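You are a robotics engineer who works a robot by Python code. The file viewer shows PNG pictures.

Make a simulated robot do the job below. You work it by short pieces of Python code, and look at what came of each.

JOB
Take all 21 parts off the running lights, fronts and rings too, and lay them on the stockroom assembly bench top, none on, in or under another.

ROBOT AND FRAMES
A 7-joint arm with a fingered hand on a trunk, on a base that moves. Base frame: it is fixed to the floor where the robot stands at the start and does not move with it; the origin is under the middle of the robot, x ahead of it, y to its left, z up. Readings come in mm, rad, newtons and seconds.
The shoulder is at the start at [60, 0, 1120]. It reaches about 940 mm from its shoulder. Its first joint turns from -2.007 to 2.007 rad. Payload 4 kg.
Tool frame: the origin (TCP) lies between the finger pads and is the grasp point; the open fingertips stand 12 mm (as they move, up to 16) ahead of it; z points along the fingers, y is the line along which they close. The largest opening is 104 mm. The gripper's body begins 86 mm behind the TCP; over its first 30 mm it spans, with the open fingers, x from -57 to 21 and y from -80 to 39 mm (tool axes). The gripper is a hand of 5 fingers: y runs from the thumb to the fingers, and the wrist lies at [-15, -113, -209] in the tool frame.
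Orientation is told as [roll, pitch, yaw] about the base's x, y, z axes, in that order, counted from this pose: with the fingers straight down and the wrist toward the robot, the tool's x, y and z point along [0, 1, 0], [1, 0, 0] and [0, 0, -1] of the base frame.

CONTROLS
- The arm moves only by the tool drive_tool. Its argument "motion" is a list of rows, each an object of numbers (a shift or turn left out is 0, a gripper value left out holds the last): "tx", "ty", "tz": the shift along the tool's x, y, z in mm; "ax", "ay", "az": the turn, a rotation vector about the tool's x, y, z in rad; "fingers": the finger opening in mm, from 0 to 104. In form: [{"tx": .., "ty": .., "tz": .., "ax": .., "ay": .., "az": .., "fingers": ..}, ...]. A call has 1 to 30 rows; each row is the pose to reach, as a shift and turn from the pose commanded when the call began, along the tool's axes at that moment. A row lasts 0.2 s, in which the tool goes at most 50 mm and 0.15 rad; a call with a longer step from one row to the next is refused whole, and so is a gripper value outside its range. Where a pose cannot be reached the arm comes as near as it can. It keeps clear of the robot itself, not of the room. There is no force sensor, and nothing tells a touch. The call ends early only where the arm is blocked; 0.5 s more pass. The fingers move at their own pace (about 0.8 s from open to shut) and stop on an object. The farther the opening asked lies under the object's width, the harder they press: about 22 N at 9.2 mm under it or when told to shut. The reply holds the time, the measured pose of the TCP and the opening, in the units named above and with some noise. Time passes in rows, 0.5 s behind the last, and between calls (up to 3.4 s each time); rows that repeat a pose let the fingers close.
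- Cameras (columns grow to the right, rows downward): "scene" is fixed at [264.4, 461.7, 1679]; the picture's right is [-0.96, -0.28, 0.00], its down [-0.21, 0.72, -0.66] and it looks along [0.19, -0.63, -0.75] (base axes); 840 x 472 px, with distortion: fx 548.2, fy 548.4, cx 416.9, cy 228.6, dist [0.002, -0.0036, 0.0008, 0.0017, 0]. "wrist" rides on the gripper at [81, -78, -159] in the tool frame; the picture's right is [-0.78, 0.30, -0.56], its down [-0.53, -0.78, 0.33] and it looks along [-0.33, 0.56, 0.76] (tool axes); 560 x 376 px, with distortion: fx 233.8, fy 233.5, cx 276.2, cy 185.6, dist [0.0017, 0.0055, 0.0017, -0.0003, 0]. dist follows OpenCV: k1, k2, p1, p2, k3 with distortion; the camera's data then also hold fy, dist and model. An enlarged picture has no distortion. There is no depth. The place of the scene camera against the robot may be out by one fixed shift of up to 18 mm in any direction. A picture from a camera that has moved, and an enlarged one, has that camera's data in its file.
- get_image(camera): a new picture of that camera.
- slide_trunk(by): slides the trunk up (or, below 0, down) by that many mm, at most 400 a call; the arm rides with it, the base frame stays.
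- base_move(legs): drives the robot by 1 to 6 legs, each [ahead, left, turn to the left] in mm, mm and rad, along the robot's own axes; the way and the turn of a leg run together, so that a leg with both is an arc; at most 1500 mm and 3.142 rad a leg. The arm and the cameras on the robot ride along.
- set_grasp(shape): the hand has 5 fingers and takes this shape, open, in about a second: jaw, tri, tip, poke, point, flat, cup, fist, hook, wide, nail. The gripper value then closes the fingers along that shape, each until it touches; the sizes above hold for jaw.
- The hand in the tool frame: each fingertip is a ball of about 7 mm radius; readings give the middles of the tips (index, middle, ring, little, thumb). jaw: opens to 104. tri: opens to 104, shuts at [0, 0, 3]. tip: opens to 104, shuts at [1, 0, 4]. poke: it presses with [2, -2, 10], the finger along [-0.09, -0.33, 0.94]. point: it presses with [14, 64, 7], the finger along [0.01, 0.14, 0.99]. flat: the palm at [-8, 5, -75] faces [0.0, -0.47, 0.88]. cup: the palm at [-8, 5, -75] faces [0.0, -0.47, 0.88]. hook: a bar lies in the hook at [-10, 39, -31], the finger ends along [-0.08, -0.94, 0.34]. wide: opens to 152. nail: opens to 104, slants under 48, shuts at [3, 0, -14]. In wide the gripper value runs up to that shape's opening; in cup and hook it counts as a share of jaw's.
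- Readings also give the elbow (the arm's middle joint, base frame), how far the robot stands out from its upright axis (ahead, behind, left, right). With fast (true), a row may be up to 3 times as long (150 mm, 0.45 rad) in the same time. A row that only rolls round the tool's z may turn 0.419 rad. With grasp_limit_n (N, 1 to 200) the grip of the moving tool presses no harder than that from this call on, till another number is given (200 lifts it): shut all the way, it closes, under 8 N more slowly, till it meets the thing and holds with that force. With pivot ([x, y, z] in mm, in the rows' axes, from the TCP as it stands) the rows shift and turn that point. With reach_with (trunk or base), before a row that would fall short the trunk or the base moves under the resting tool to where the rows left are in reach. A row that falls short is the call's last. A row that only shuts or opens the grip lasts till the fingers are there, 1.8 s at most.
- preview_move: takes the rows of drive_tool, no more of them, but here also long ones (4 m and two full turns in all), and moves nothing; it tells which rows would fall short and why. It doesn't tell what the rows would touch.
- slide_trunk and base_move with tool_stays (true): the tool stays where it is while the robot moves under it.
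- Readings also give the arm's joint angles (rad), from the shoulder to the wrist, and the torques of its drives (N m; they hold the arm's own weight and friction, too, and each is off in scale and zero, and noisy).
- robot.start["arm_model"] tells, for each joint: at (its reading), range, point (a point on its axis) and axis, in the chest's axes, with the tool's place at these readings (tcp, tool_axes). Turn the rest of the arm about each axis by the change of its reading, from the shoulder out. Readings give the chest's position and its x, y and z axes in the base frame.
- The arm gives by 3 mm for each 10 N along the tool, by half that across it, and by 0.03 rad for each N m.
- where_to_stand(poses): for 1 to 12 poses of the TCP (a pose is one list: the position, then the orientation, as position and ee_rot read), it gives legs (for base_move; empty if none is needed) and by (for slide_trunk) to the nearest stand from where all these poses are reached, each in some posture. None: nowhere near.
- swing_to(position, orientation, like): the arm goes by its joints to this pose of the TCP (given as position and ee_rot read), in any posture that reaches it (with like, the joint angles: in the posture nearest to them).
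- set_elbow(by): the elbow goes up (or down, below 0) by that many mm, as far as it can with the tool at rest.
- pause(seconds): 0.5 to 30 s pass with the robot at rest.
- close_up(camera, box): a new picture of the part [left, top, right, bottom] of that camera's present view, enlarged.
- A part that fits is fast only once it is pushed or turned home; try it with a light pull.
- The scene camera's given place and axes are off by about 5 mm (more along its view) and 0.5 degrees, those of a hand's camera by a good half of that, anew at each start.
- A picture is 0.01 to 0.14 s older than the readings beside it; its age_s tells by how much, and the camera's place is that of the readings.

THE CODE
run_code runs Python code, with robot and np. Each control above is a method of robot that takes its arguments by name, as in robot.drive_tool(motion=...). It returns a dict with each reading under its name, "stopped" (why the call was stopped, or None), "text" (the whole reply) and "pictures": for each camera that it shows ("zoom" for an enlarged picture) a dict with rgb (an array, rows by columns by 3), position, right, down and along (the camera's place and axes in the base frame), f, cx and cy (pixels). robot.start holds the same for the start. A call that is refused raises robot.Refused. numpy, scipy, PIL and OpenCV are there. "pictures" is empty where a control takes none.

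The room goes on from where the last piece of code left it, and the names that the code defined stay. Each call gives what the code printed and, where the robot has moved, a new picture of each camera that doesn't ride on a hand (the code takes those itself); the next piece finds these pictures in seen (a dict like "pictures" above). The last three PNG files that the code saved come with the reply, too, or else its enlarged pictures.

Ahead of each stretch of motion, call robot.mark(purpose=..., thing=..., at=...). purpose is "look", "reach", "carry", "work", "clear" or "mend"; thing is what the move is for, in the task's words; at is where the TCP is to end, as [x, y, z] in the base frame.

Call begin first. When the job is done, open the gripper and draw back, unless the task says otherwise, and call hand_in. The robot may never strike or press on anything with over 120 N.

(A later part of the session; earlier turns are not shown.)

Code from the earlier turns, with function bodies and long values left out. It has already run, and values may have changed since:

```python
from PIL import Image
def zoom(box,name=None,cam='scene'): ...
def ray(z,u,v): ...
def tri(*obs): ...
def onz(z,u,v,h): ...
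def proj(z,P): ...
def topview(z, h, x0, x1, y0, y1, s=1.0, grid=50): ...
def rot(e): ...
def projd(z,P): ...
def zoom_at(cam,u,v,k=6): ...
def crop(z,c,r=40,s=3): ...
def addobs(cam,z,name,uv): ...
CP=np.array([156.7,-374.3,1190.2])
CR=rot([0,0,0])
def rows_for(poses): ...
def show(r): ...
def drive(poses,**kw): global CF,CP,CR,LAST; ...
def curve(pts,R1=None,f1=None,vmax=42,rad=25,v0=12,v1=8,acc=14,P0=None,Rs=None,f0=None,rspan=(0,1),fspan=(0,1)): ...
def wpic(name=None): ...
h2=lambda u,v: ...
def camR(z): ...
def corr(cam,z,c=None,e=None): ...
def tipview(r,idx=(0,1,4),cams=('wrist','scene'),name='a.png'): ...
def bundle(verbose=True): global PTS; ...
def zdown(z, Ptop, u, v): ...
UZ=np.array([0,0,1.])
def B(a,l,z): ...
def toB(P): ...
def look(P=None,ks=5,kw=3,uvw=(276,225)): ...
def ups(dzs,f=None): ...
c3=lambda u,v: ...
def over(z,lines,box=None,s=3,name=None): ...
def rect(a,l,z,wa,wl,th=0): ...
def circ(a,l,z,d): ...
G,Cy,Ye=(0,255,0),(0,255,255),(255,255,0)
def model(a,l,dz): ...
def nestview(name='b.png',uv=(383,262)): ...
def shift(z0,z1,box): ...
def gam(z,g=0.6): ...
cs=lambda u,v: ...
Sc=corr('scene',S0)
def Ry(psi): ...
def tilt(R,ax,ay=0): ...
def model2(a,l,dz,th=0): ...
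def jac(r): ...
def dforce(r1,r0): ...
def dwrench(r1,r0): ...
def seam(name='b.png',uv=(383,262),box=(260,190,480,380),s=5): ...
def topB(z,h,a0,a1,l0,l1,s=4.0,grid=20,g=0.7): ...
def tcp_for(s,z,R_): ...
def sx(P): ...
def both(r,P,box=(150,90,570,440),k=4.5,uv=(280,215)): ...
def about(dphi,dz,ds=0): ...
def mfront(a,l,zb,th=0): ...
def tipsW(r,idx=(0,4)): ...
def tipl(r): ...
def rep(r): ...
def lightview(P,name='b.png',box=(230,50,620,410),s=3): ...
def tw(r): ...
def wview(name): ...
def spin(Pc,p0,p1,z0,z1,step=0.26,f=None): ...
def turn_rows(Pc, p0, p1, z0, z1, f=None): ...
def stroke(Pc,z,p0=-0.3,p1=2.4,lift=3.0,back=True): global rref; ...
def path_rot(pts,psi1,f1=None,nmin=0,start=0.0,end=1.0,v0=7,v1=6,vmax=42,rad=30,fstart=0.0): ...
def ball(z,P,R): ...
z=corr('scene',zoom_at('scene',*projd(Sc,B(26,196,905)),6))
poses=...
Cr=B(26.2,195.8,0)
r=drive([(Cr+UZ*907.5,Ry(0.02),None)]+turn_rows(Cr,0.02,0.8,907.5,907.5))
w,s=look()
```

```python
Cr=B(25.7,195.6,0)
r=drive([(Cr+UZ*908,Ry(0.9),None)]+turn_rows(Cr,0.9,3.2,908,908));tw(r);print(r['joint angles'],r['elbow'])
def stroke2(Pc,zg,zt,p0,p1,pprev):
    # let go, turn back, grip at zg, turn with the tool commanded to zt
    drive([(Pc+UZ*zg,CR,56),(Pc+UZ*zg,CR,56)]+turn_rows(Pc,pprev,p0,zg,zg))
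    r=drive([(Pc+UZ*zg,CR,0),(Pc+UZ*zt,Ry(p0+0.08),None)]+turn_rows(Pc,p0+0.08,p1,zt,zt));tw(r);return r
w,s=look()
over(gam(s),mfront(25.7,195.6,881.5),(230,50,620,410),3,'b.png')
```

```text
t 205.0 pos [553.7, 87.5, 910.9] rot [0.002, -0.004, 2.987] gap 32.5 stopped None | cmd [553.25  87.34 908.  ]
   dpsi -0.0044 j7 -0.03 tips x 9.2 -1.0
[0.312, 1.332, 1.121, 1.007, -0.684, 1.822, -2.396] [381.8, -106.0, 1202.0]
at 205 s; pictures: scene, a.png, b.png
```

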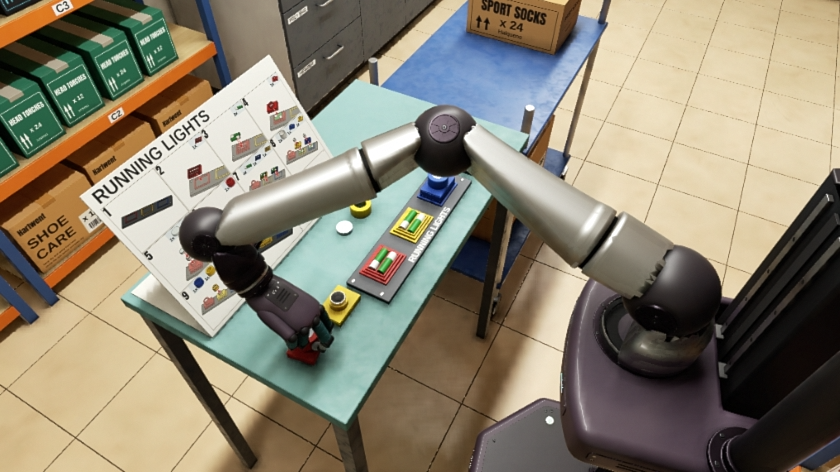

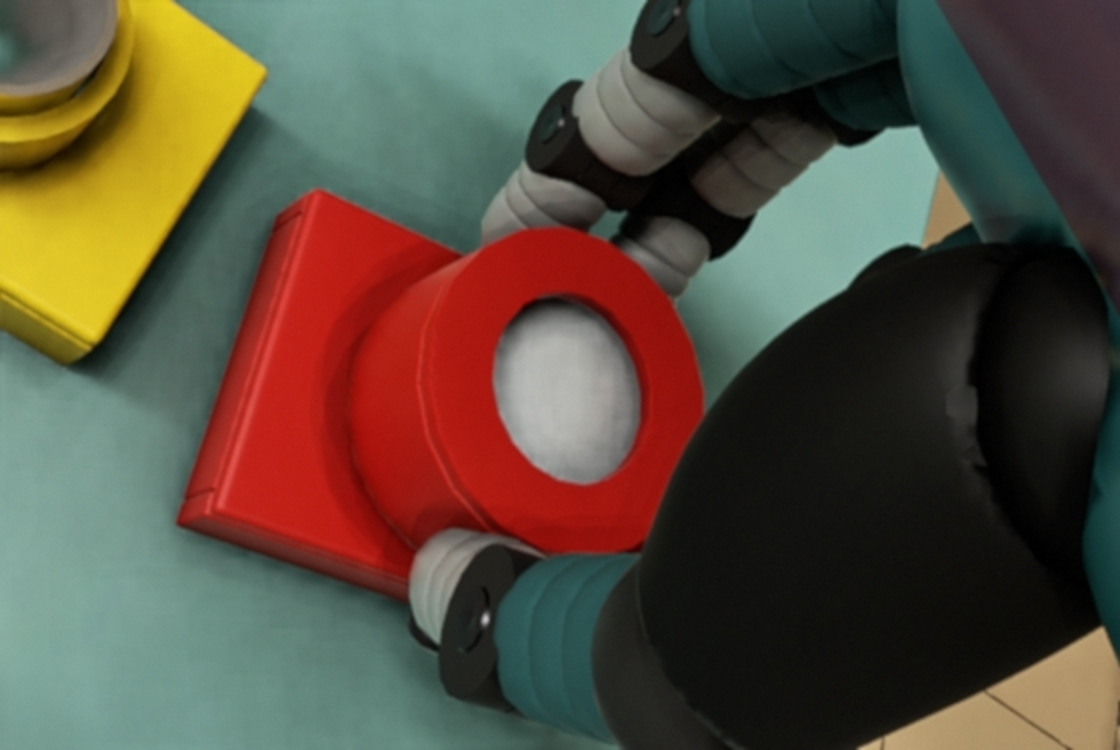

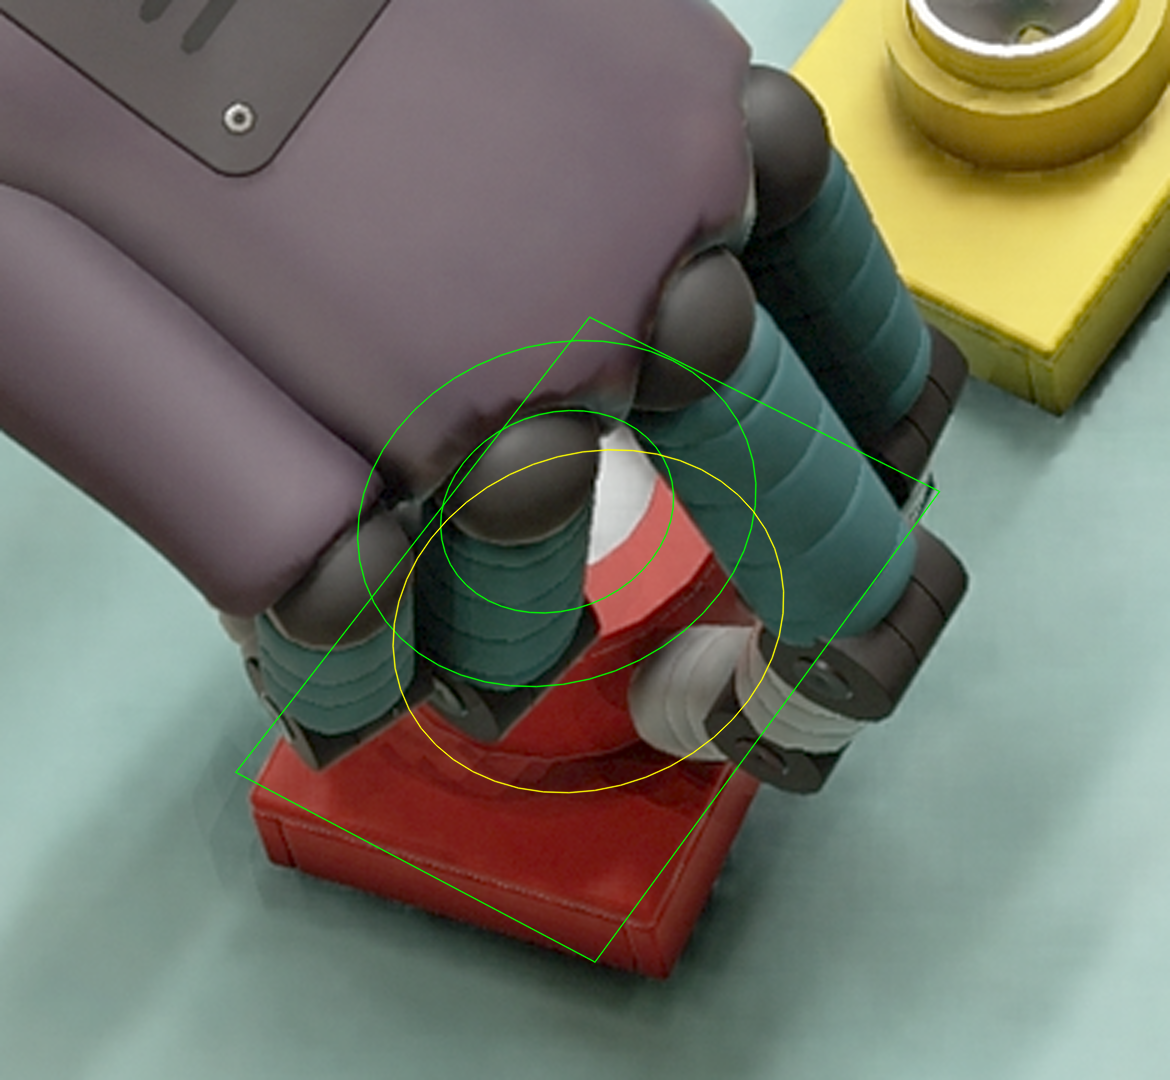

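```python
r=stroke2(Cr,910.8,907.5,0,3.2,3.2)
r=stroke2(Cr,911.8,908.5,0,3.2,3.2)
w,s=look()
over(gam(s),mfront(25.7,195.6,881.5),(230,50,620,410),3,'b.png')
```

```text
t 209.6 pos [553.3, 87.4, 910.4] rot [-0.003, 0.001, -0.209] gap 56.4 stopped None | cmd [553.25  87.34 910.8 ]
t 214.0 pos [553.4, 87.0, 910.4] rot [0.0, 0.0, 2.987] gap 35.9 stopped None | cmd [553.25  87.34 907.5 ]
   dpsi -0.0044 j7 0.02 tips x 9.2 0.2
t 218.0 pos [553.3, 87.0, 911.7] rot [0.004, 0.002, -0.212] gap 56.0 stopped None | cmd [553.25  87.34 911.8 ]
t 222.3 pos [552.9, 86.5, 911.6] rot [0.001, 0.0, 2.988] gap 35.2 stopped None | cmd [553.25  87.34 908.5 ]
   dpsi -0.0034 j7 0.01 tips x 9.3 -0.2
at 222 s; pictures: scene, a.png, b.png
```

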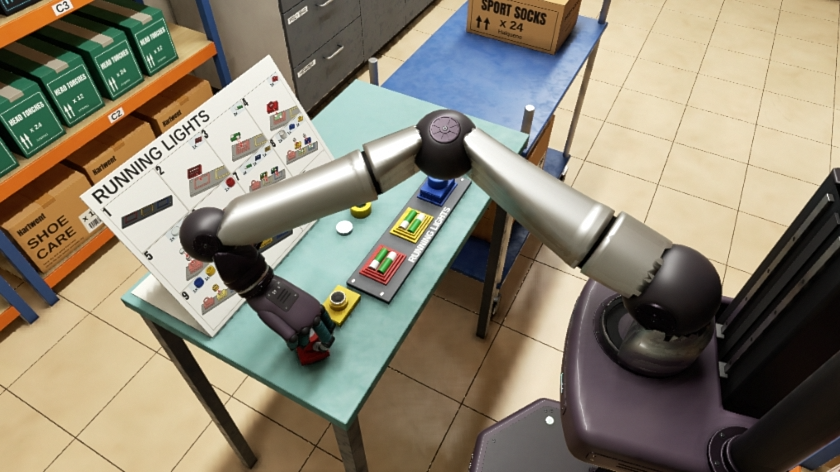

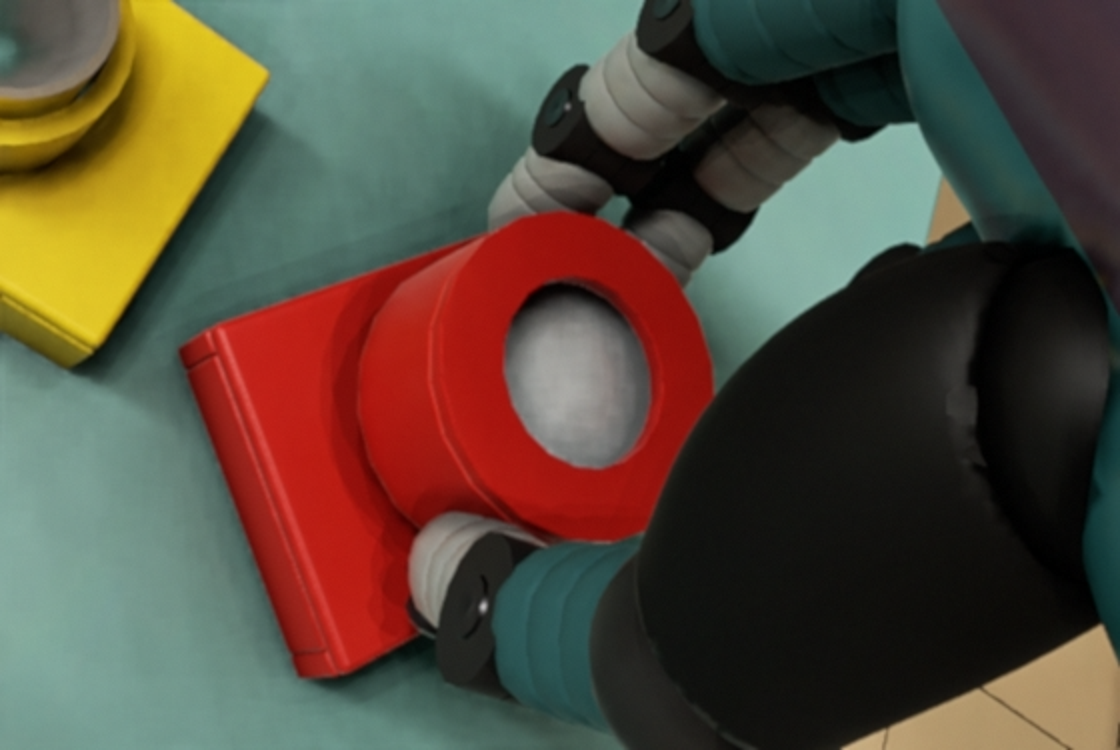

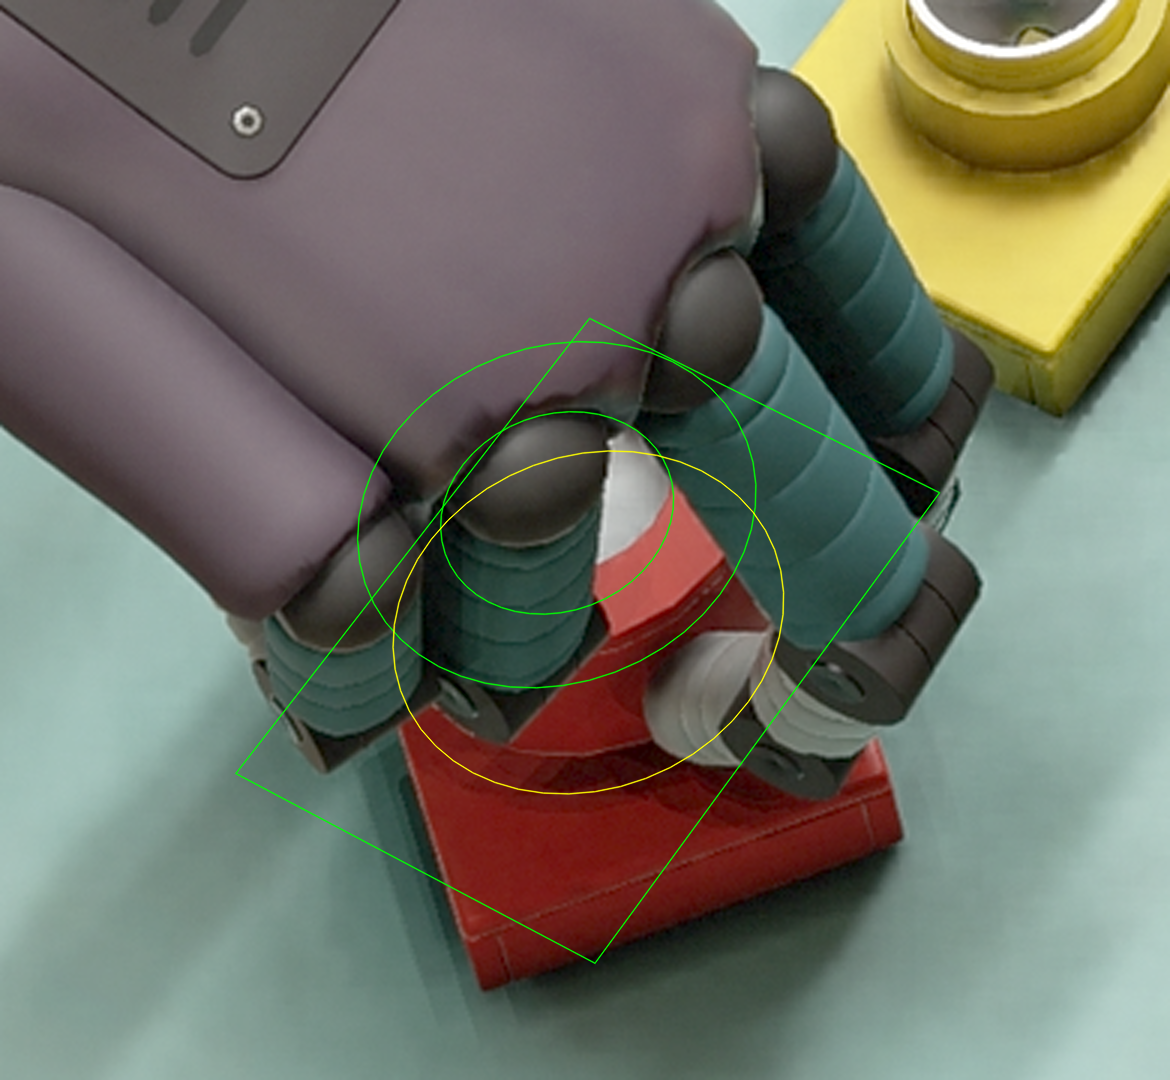

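```python
r=stroke2(Cr,912.6,909.3,-0.1,3.35,3.2)
r=stroke2(Cr,913.6,910.3,-0.1,3.35,3.35)
w,s=look()
over(gam(s),mfront(25.7,195.6,881.5),(230,50,620,410),3,'b.png')
```

```text
t 226.3 pos [553.4, 87.6, 913.1] rot [0.006, 0.003, -0.313] gap 55.7 stopped None | cmd [553.25  87.34 912.6 ]
t 231.2 pos [554.6, 86.8, 912.6] rot [-0.006, 0.0, 3.137] gap 34.3 stopped None | cmd [553.25  87.34 909.3 ]
   dpsi -0.0044 j7 -0.01 tips x 9.3 0.2
t 235.3 pos [553.9, 86.6, 913.3] rot [0.005, -0.001, -0.313] gap 56.1 stopped None | cmd [553.25  87.34 913.6 ]
t 239.9 pos [554.7, 86.2, 913.4] rot [-0.004, 0.0, 3.138] gap 35.0 stopped None | cmd [553.25  87.34 910.3 ]
   dpsi -0.0034 j7 0.02 tips x 7.3 1.1
at 240 s; pictures: scene, a.png, b.png
```

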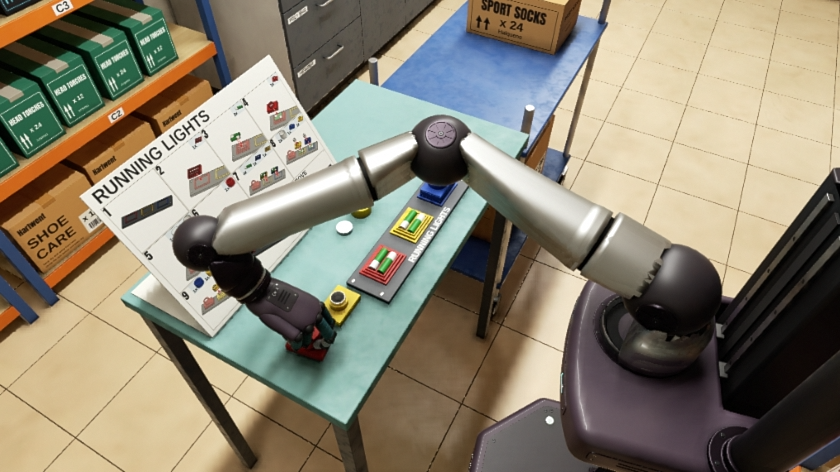

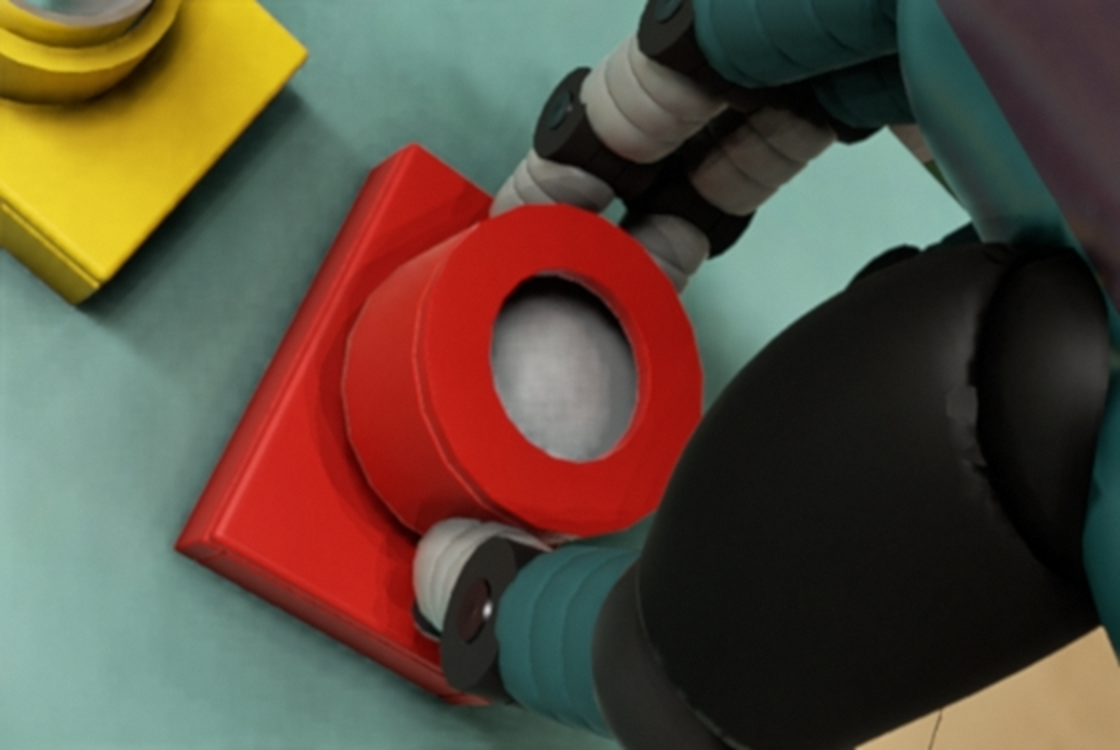

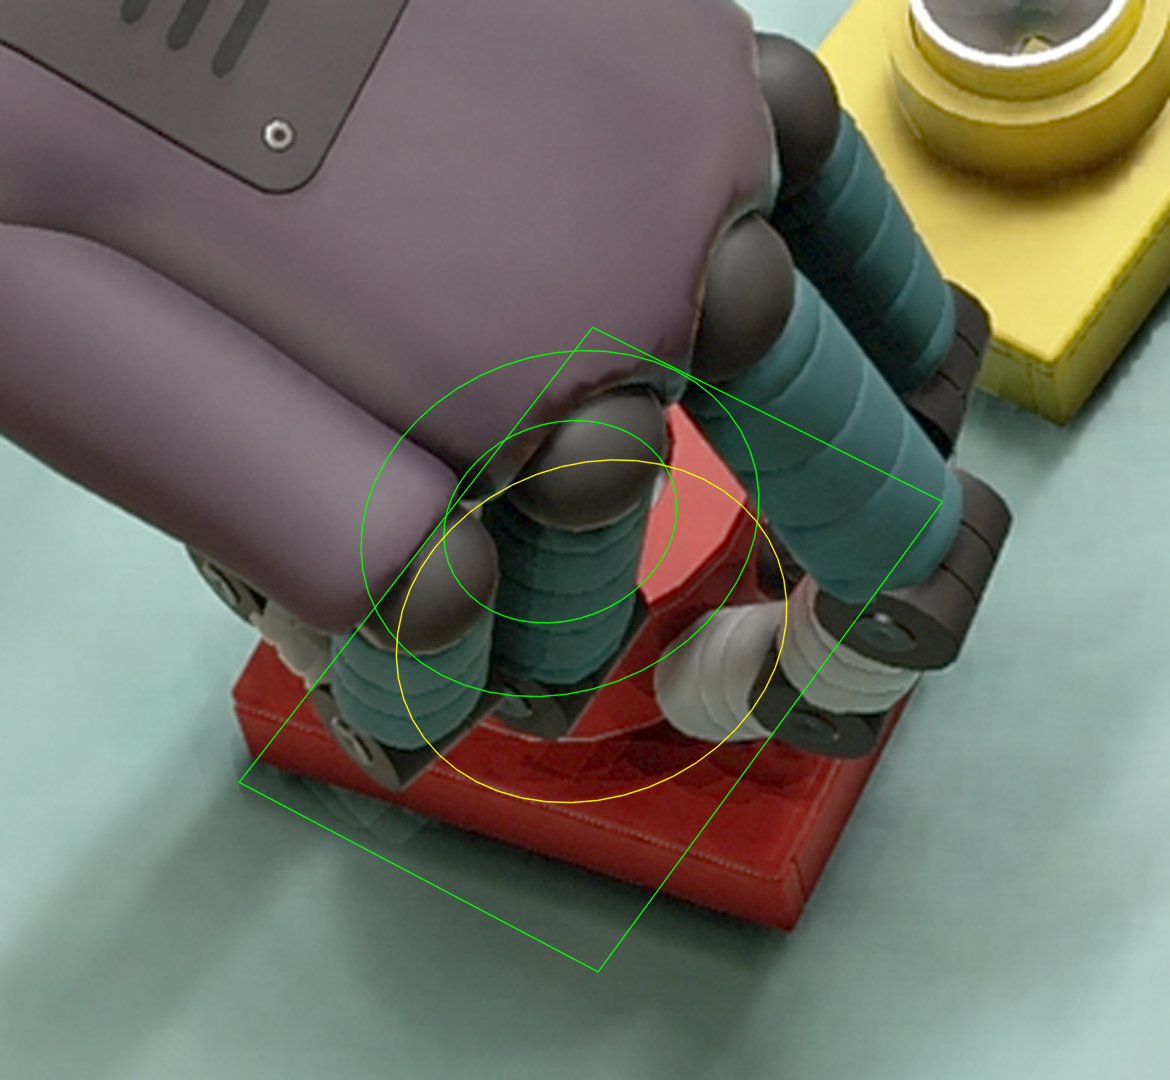

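```python
w0,s0=w,s;rref=r
r=drive([(Cr+UZ*z,CR,None) for z in (913,916,919)]);rep(r)
zs=corr('scene',zoom_at('scene',*projd(Sc,Cr+UZ*910.3),5))
over(gam(zs),mfront(25.7,195.6,881.5),(230,50,620,410),3,'b.png')
z1=zoom_at('wrist',276,225,3);Image.fromarray(z1['rgb']).resize((1120,750),Image.BICUBIC).save('a.png')
```

```text
t 240.9 pos [553.1, 88.1, 918.3] rot [-0.003, 0.001, -3.142] gap 34.7 stopped None | cmd [553.25  87.34 919.  ]
  at [ 25.4  196.31 918.3 ] cmd [ 25.7 195.6 919. ] F [-1.1   0.22  4.56 -0.05]
at 241 s; pictures: scene, b.png, a.png
```

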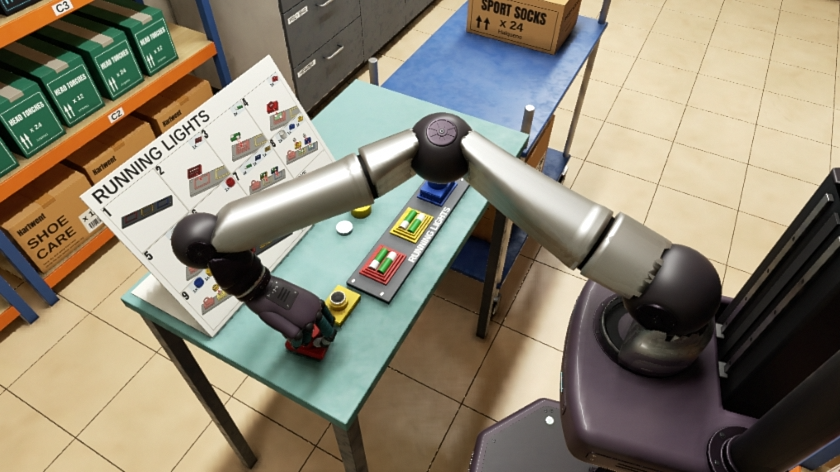

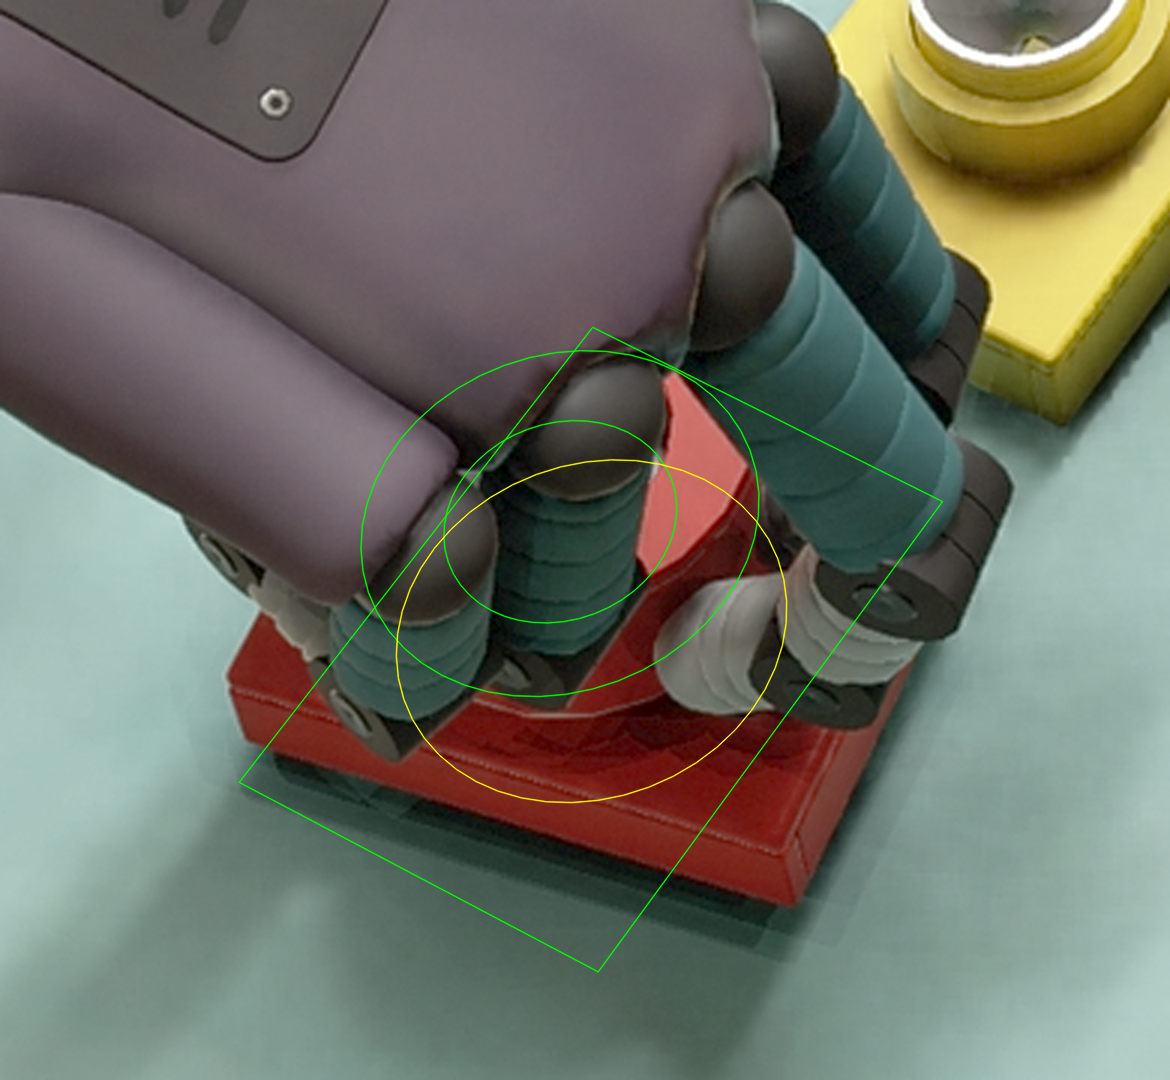

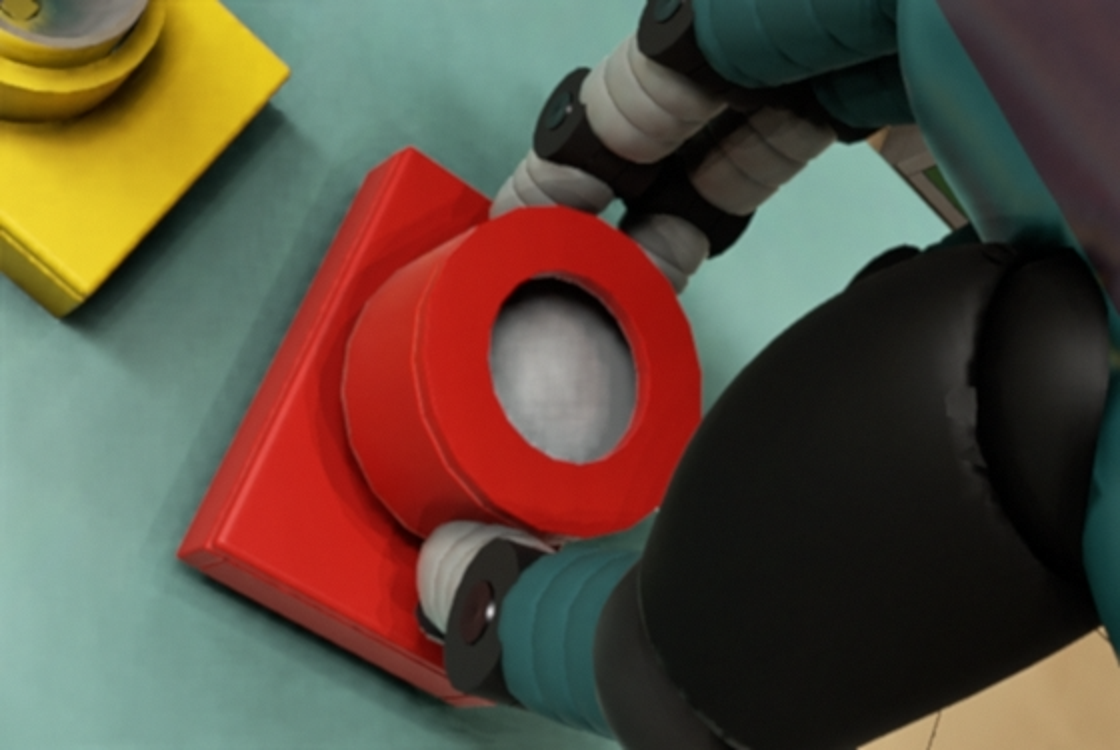

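```python
r=drive([(Cr+UZ*z,CR,None) for z in (916,914)])
r=stroke2(Cr,914.3,911.5,-0.1,1.9,3.35)
w0,s0=look();Image.open('a.png').save('c.png')
rref=r
r=drive([(Cr+UZ*z,CR,None) for z in (914,917,921)]);rep(r)
w,s=look()
```

```text
t 241.7 pos [553.3, 87.0, 915.0] rot [-0.002, 0.001, 3.142] gap 33.8 stopped None | cmd [553.25  87.34 914.  ]
t 246.7 pos [553.3, 87.4, 914.7] rot [0.006, 0.001, -0.31] gap 55.4 stopped None | cmd [553.25  87.34 914.3 ]
t 250.3 pos [553.4, 86.9, 911.8] rot [0.0, -0.001, 1.689] gap 34.0 stopped None | cmd [553.25  87.34 911.5 ]
   dpsi -0.0024 j7 0.07 tips x 9.2 -0.3
t 251.3 pos [553.5, 86.6, 920.2] rot [0.002, 0.0, 1.689] gap 34.0 stopped None | cmd [553.25  87.34 921.  ]
  at [ 26.1  194.93 920.2 ] cmd [ 25.7 195.6 921. ] F [-0.1   0.05  0.69 -0.05]
at 251 s; pictures: scene, c.png, a.png, b.png
```

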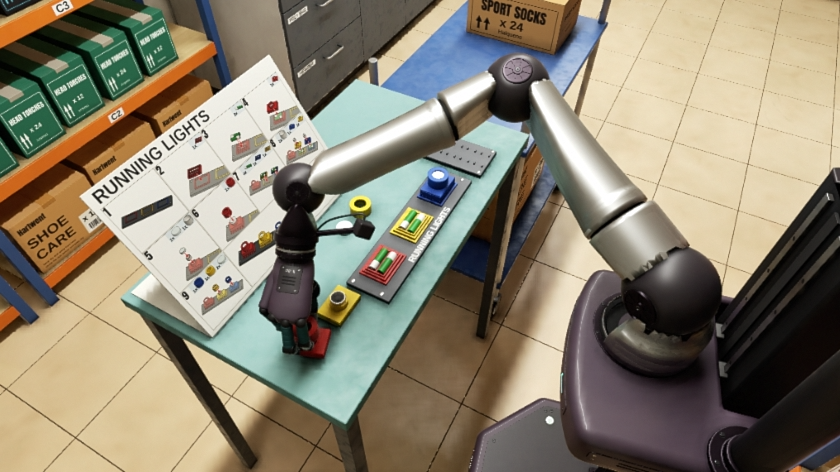

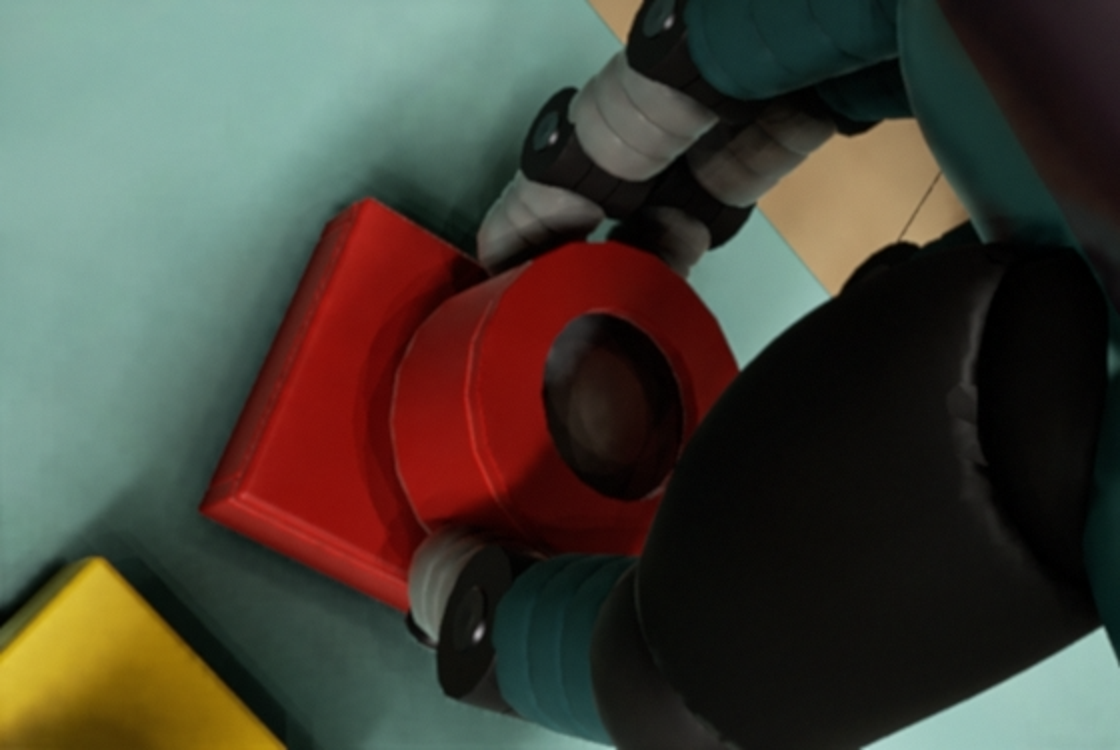

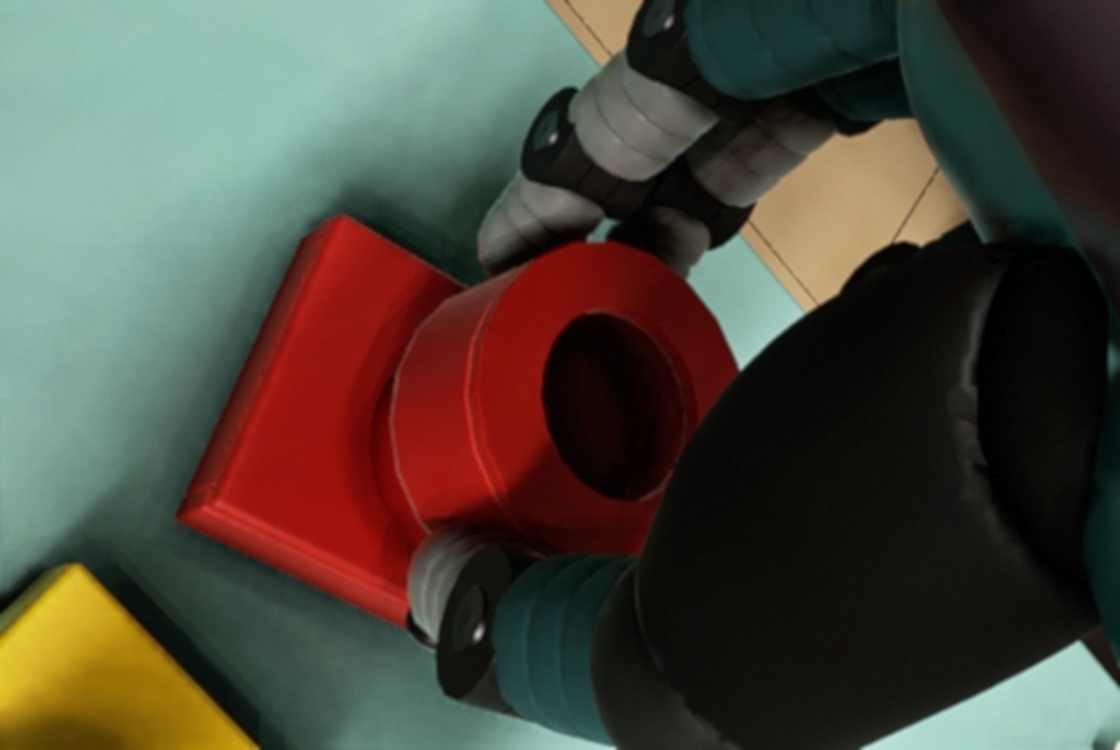

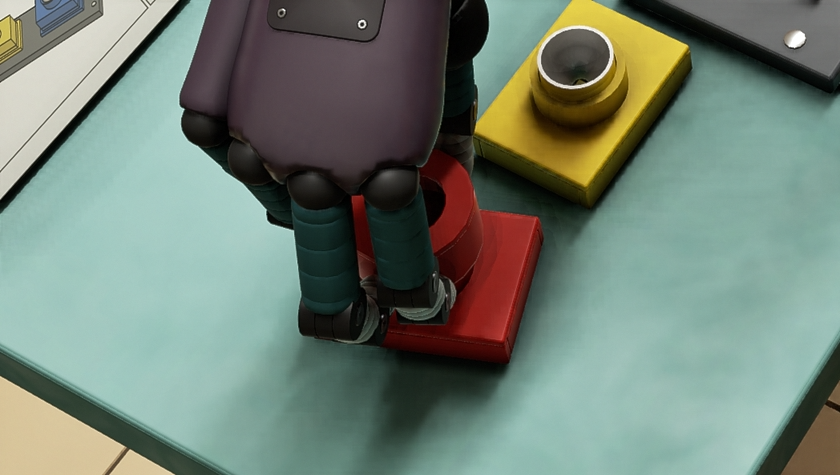

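```python
robot.mark(purpose='carry',thing='red ring',at=list(B(108,235,894)))
r=drive([(Cr+UZ*z,CR,None) for z in (924,929,935,942)]);rep(r);print(r['fingertips'])
w,s=look()
```

```text
t 252.7 pos [552.2, 86.0, 941.6] rot [0.002, 0.0, 1.687] gap 34.0 stopped None | cmd [553.25  87.34 942.  ]
  at [ 24.95 194.07 941.6 ] cmd [ 25.7 195.6 942. ] F [-0.26  0.26  0.28 -0.1 ]
[[9.2, 20.4, 3.7], [-9.1, 23.5, 3.0], [-25.0, -3.9, -65.9], [-36.9, -5.9, -69.9], [0.7, -27.5, 2.9]]
at 253 s; pictures: scene, a.png, b.png
```

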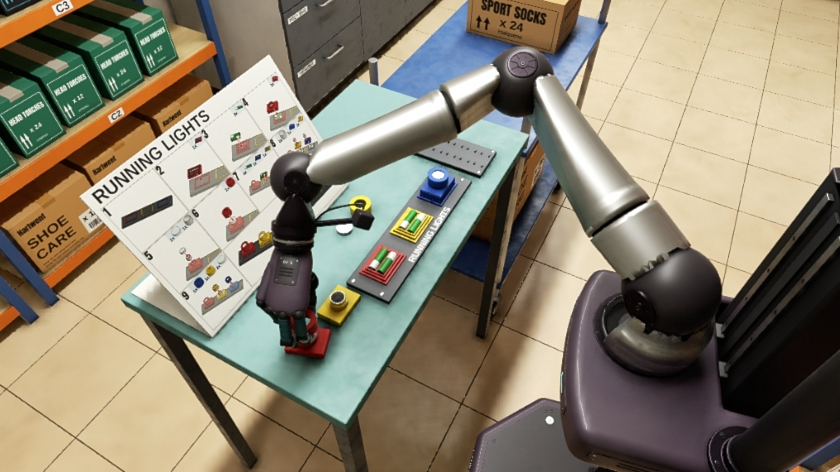

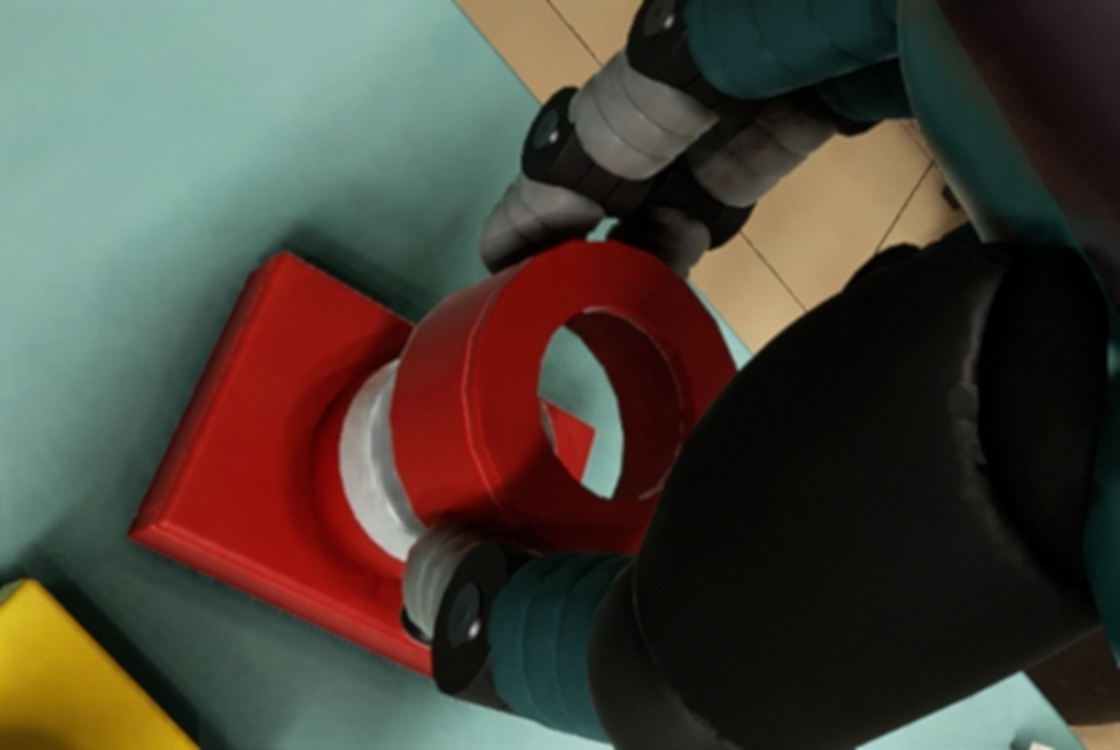

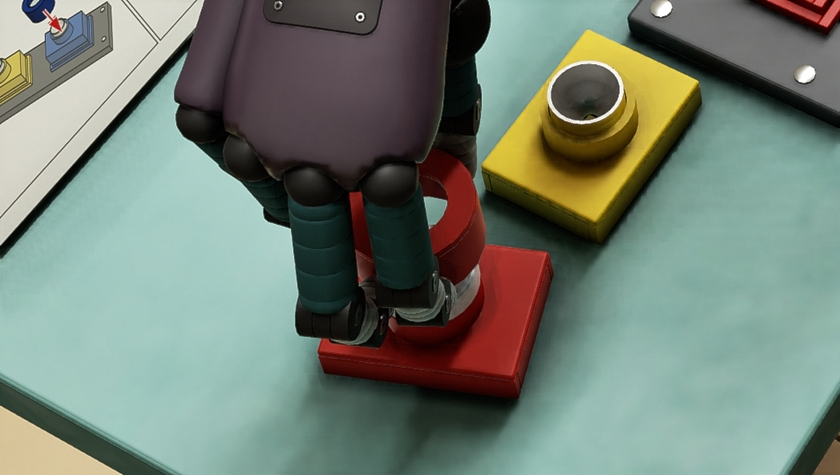

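```python
Rm=rot(LAST['ee_rot']);Pm=np.array(LAST['position'])
def tcirc(x,y,z,d): return [Pm+Rm@np.array([x+d/2*np.cos(t),y+d/2*np.sin(t),z]) for t in np.linspace(0,2*np.pi,49)]
from scipy.optimize import least_squares
# points of the ring's outline in the 1120-px wrist picture
k=1120/w['rgb'].shape[1]
top=np.array([(472,385),(490,300),(540,253),(600,240),(665,262),(715,320),(478,440),(500,495)])/k
hole=np.array([(540,385),(560,327),(600,307),(650,335),(683,400),(665,480),(620,498),(570,470)])/k
bot=np.array([(390,420),(400,360),(420,320),(402,480),(425,525)])/k
def dist(pts,curve3):
    q=np.array([proj(w,P) for P in curve3]);q=np.array([np.interp(np.linspace(0,48,800),np.arange(49),q[:,i]) for i in (0,1)]).T
    return [np.min(np.linalg.norm(q-p,axis=1)) for p in pts]
f=lambda p:np.r_[dist(top,tcirc(p[0],p[1],p[2],42.4)),dist(hole,tcirc(p[0],p[1],p[2],24.8)),dist(bot,tcirc(p[0],p[1],p[2]+22.75,42.4))]
o=least_squares(f,[-6,-1,-11],diff_step=0.02);print(o.x,np.abs(o.fun).max())
p=o.x
over(gam(w),[(tcirc(p[0],p[1],p[2],42.4),G),(tcirc(p[0],p[1],p[2],24.8),G),(tcirc(p[0],p[1],p[2]+22.75,42.4),G)],None,2,'a.png')
```

```text
[ -6.33  -0.7  -11.58] 3.534697047674643
at 253 s; pictures: a.png
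```

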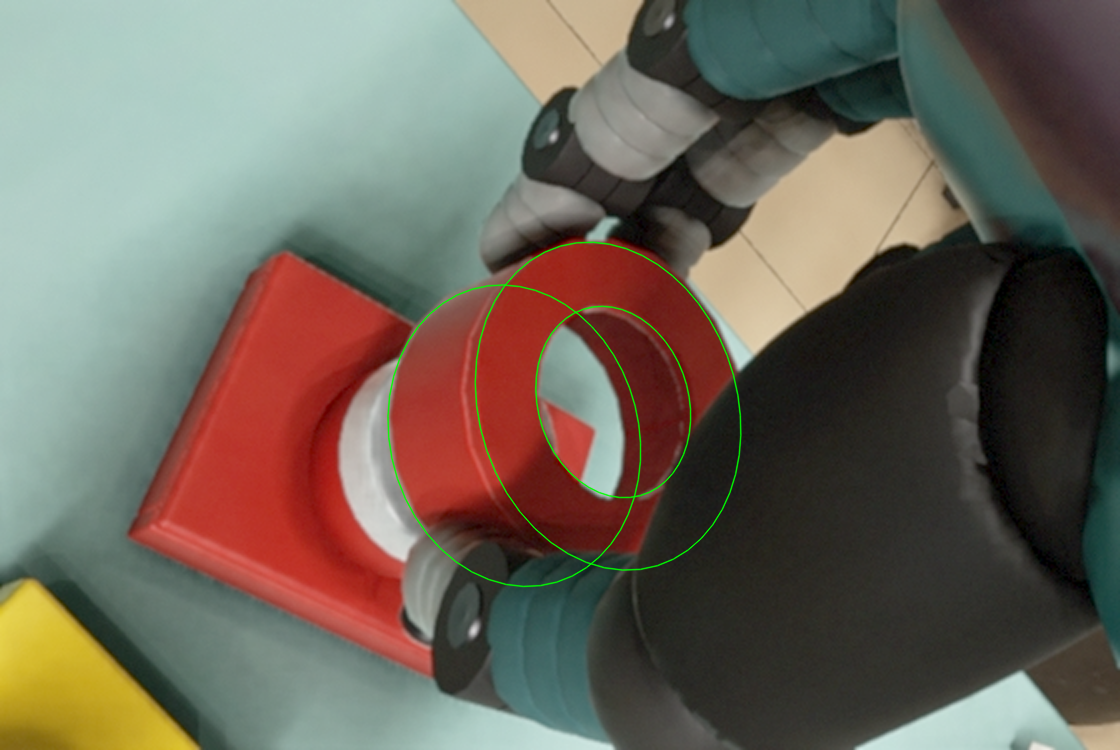

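```python
Pt=B(106,242,0)
r=drive(path_rot([B(60,216,944),Pt+UZ*935,Pt+UZ*893.3],1.2,None,end=0.75,v0=10,v1=4))
w,s=look()
z=corr('scene',zoom_at('scene',*projd(Sc,B(30,197,905)),6));over(gam(z),[],(230,50,620,410),3,'c.png')
```

```text
t 255.2 pos [642.1, 115.1, 893.4] rot [-0.001, 0.005, 0.988] gap 34.0 stopped None | cmd [641.42 116.1  893.3 ]
at 255 s; pictures: scene, a.png, b.png, c.png
```

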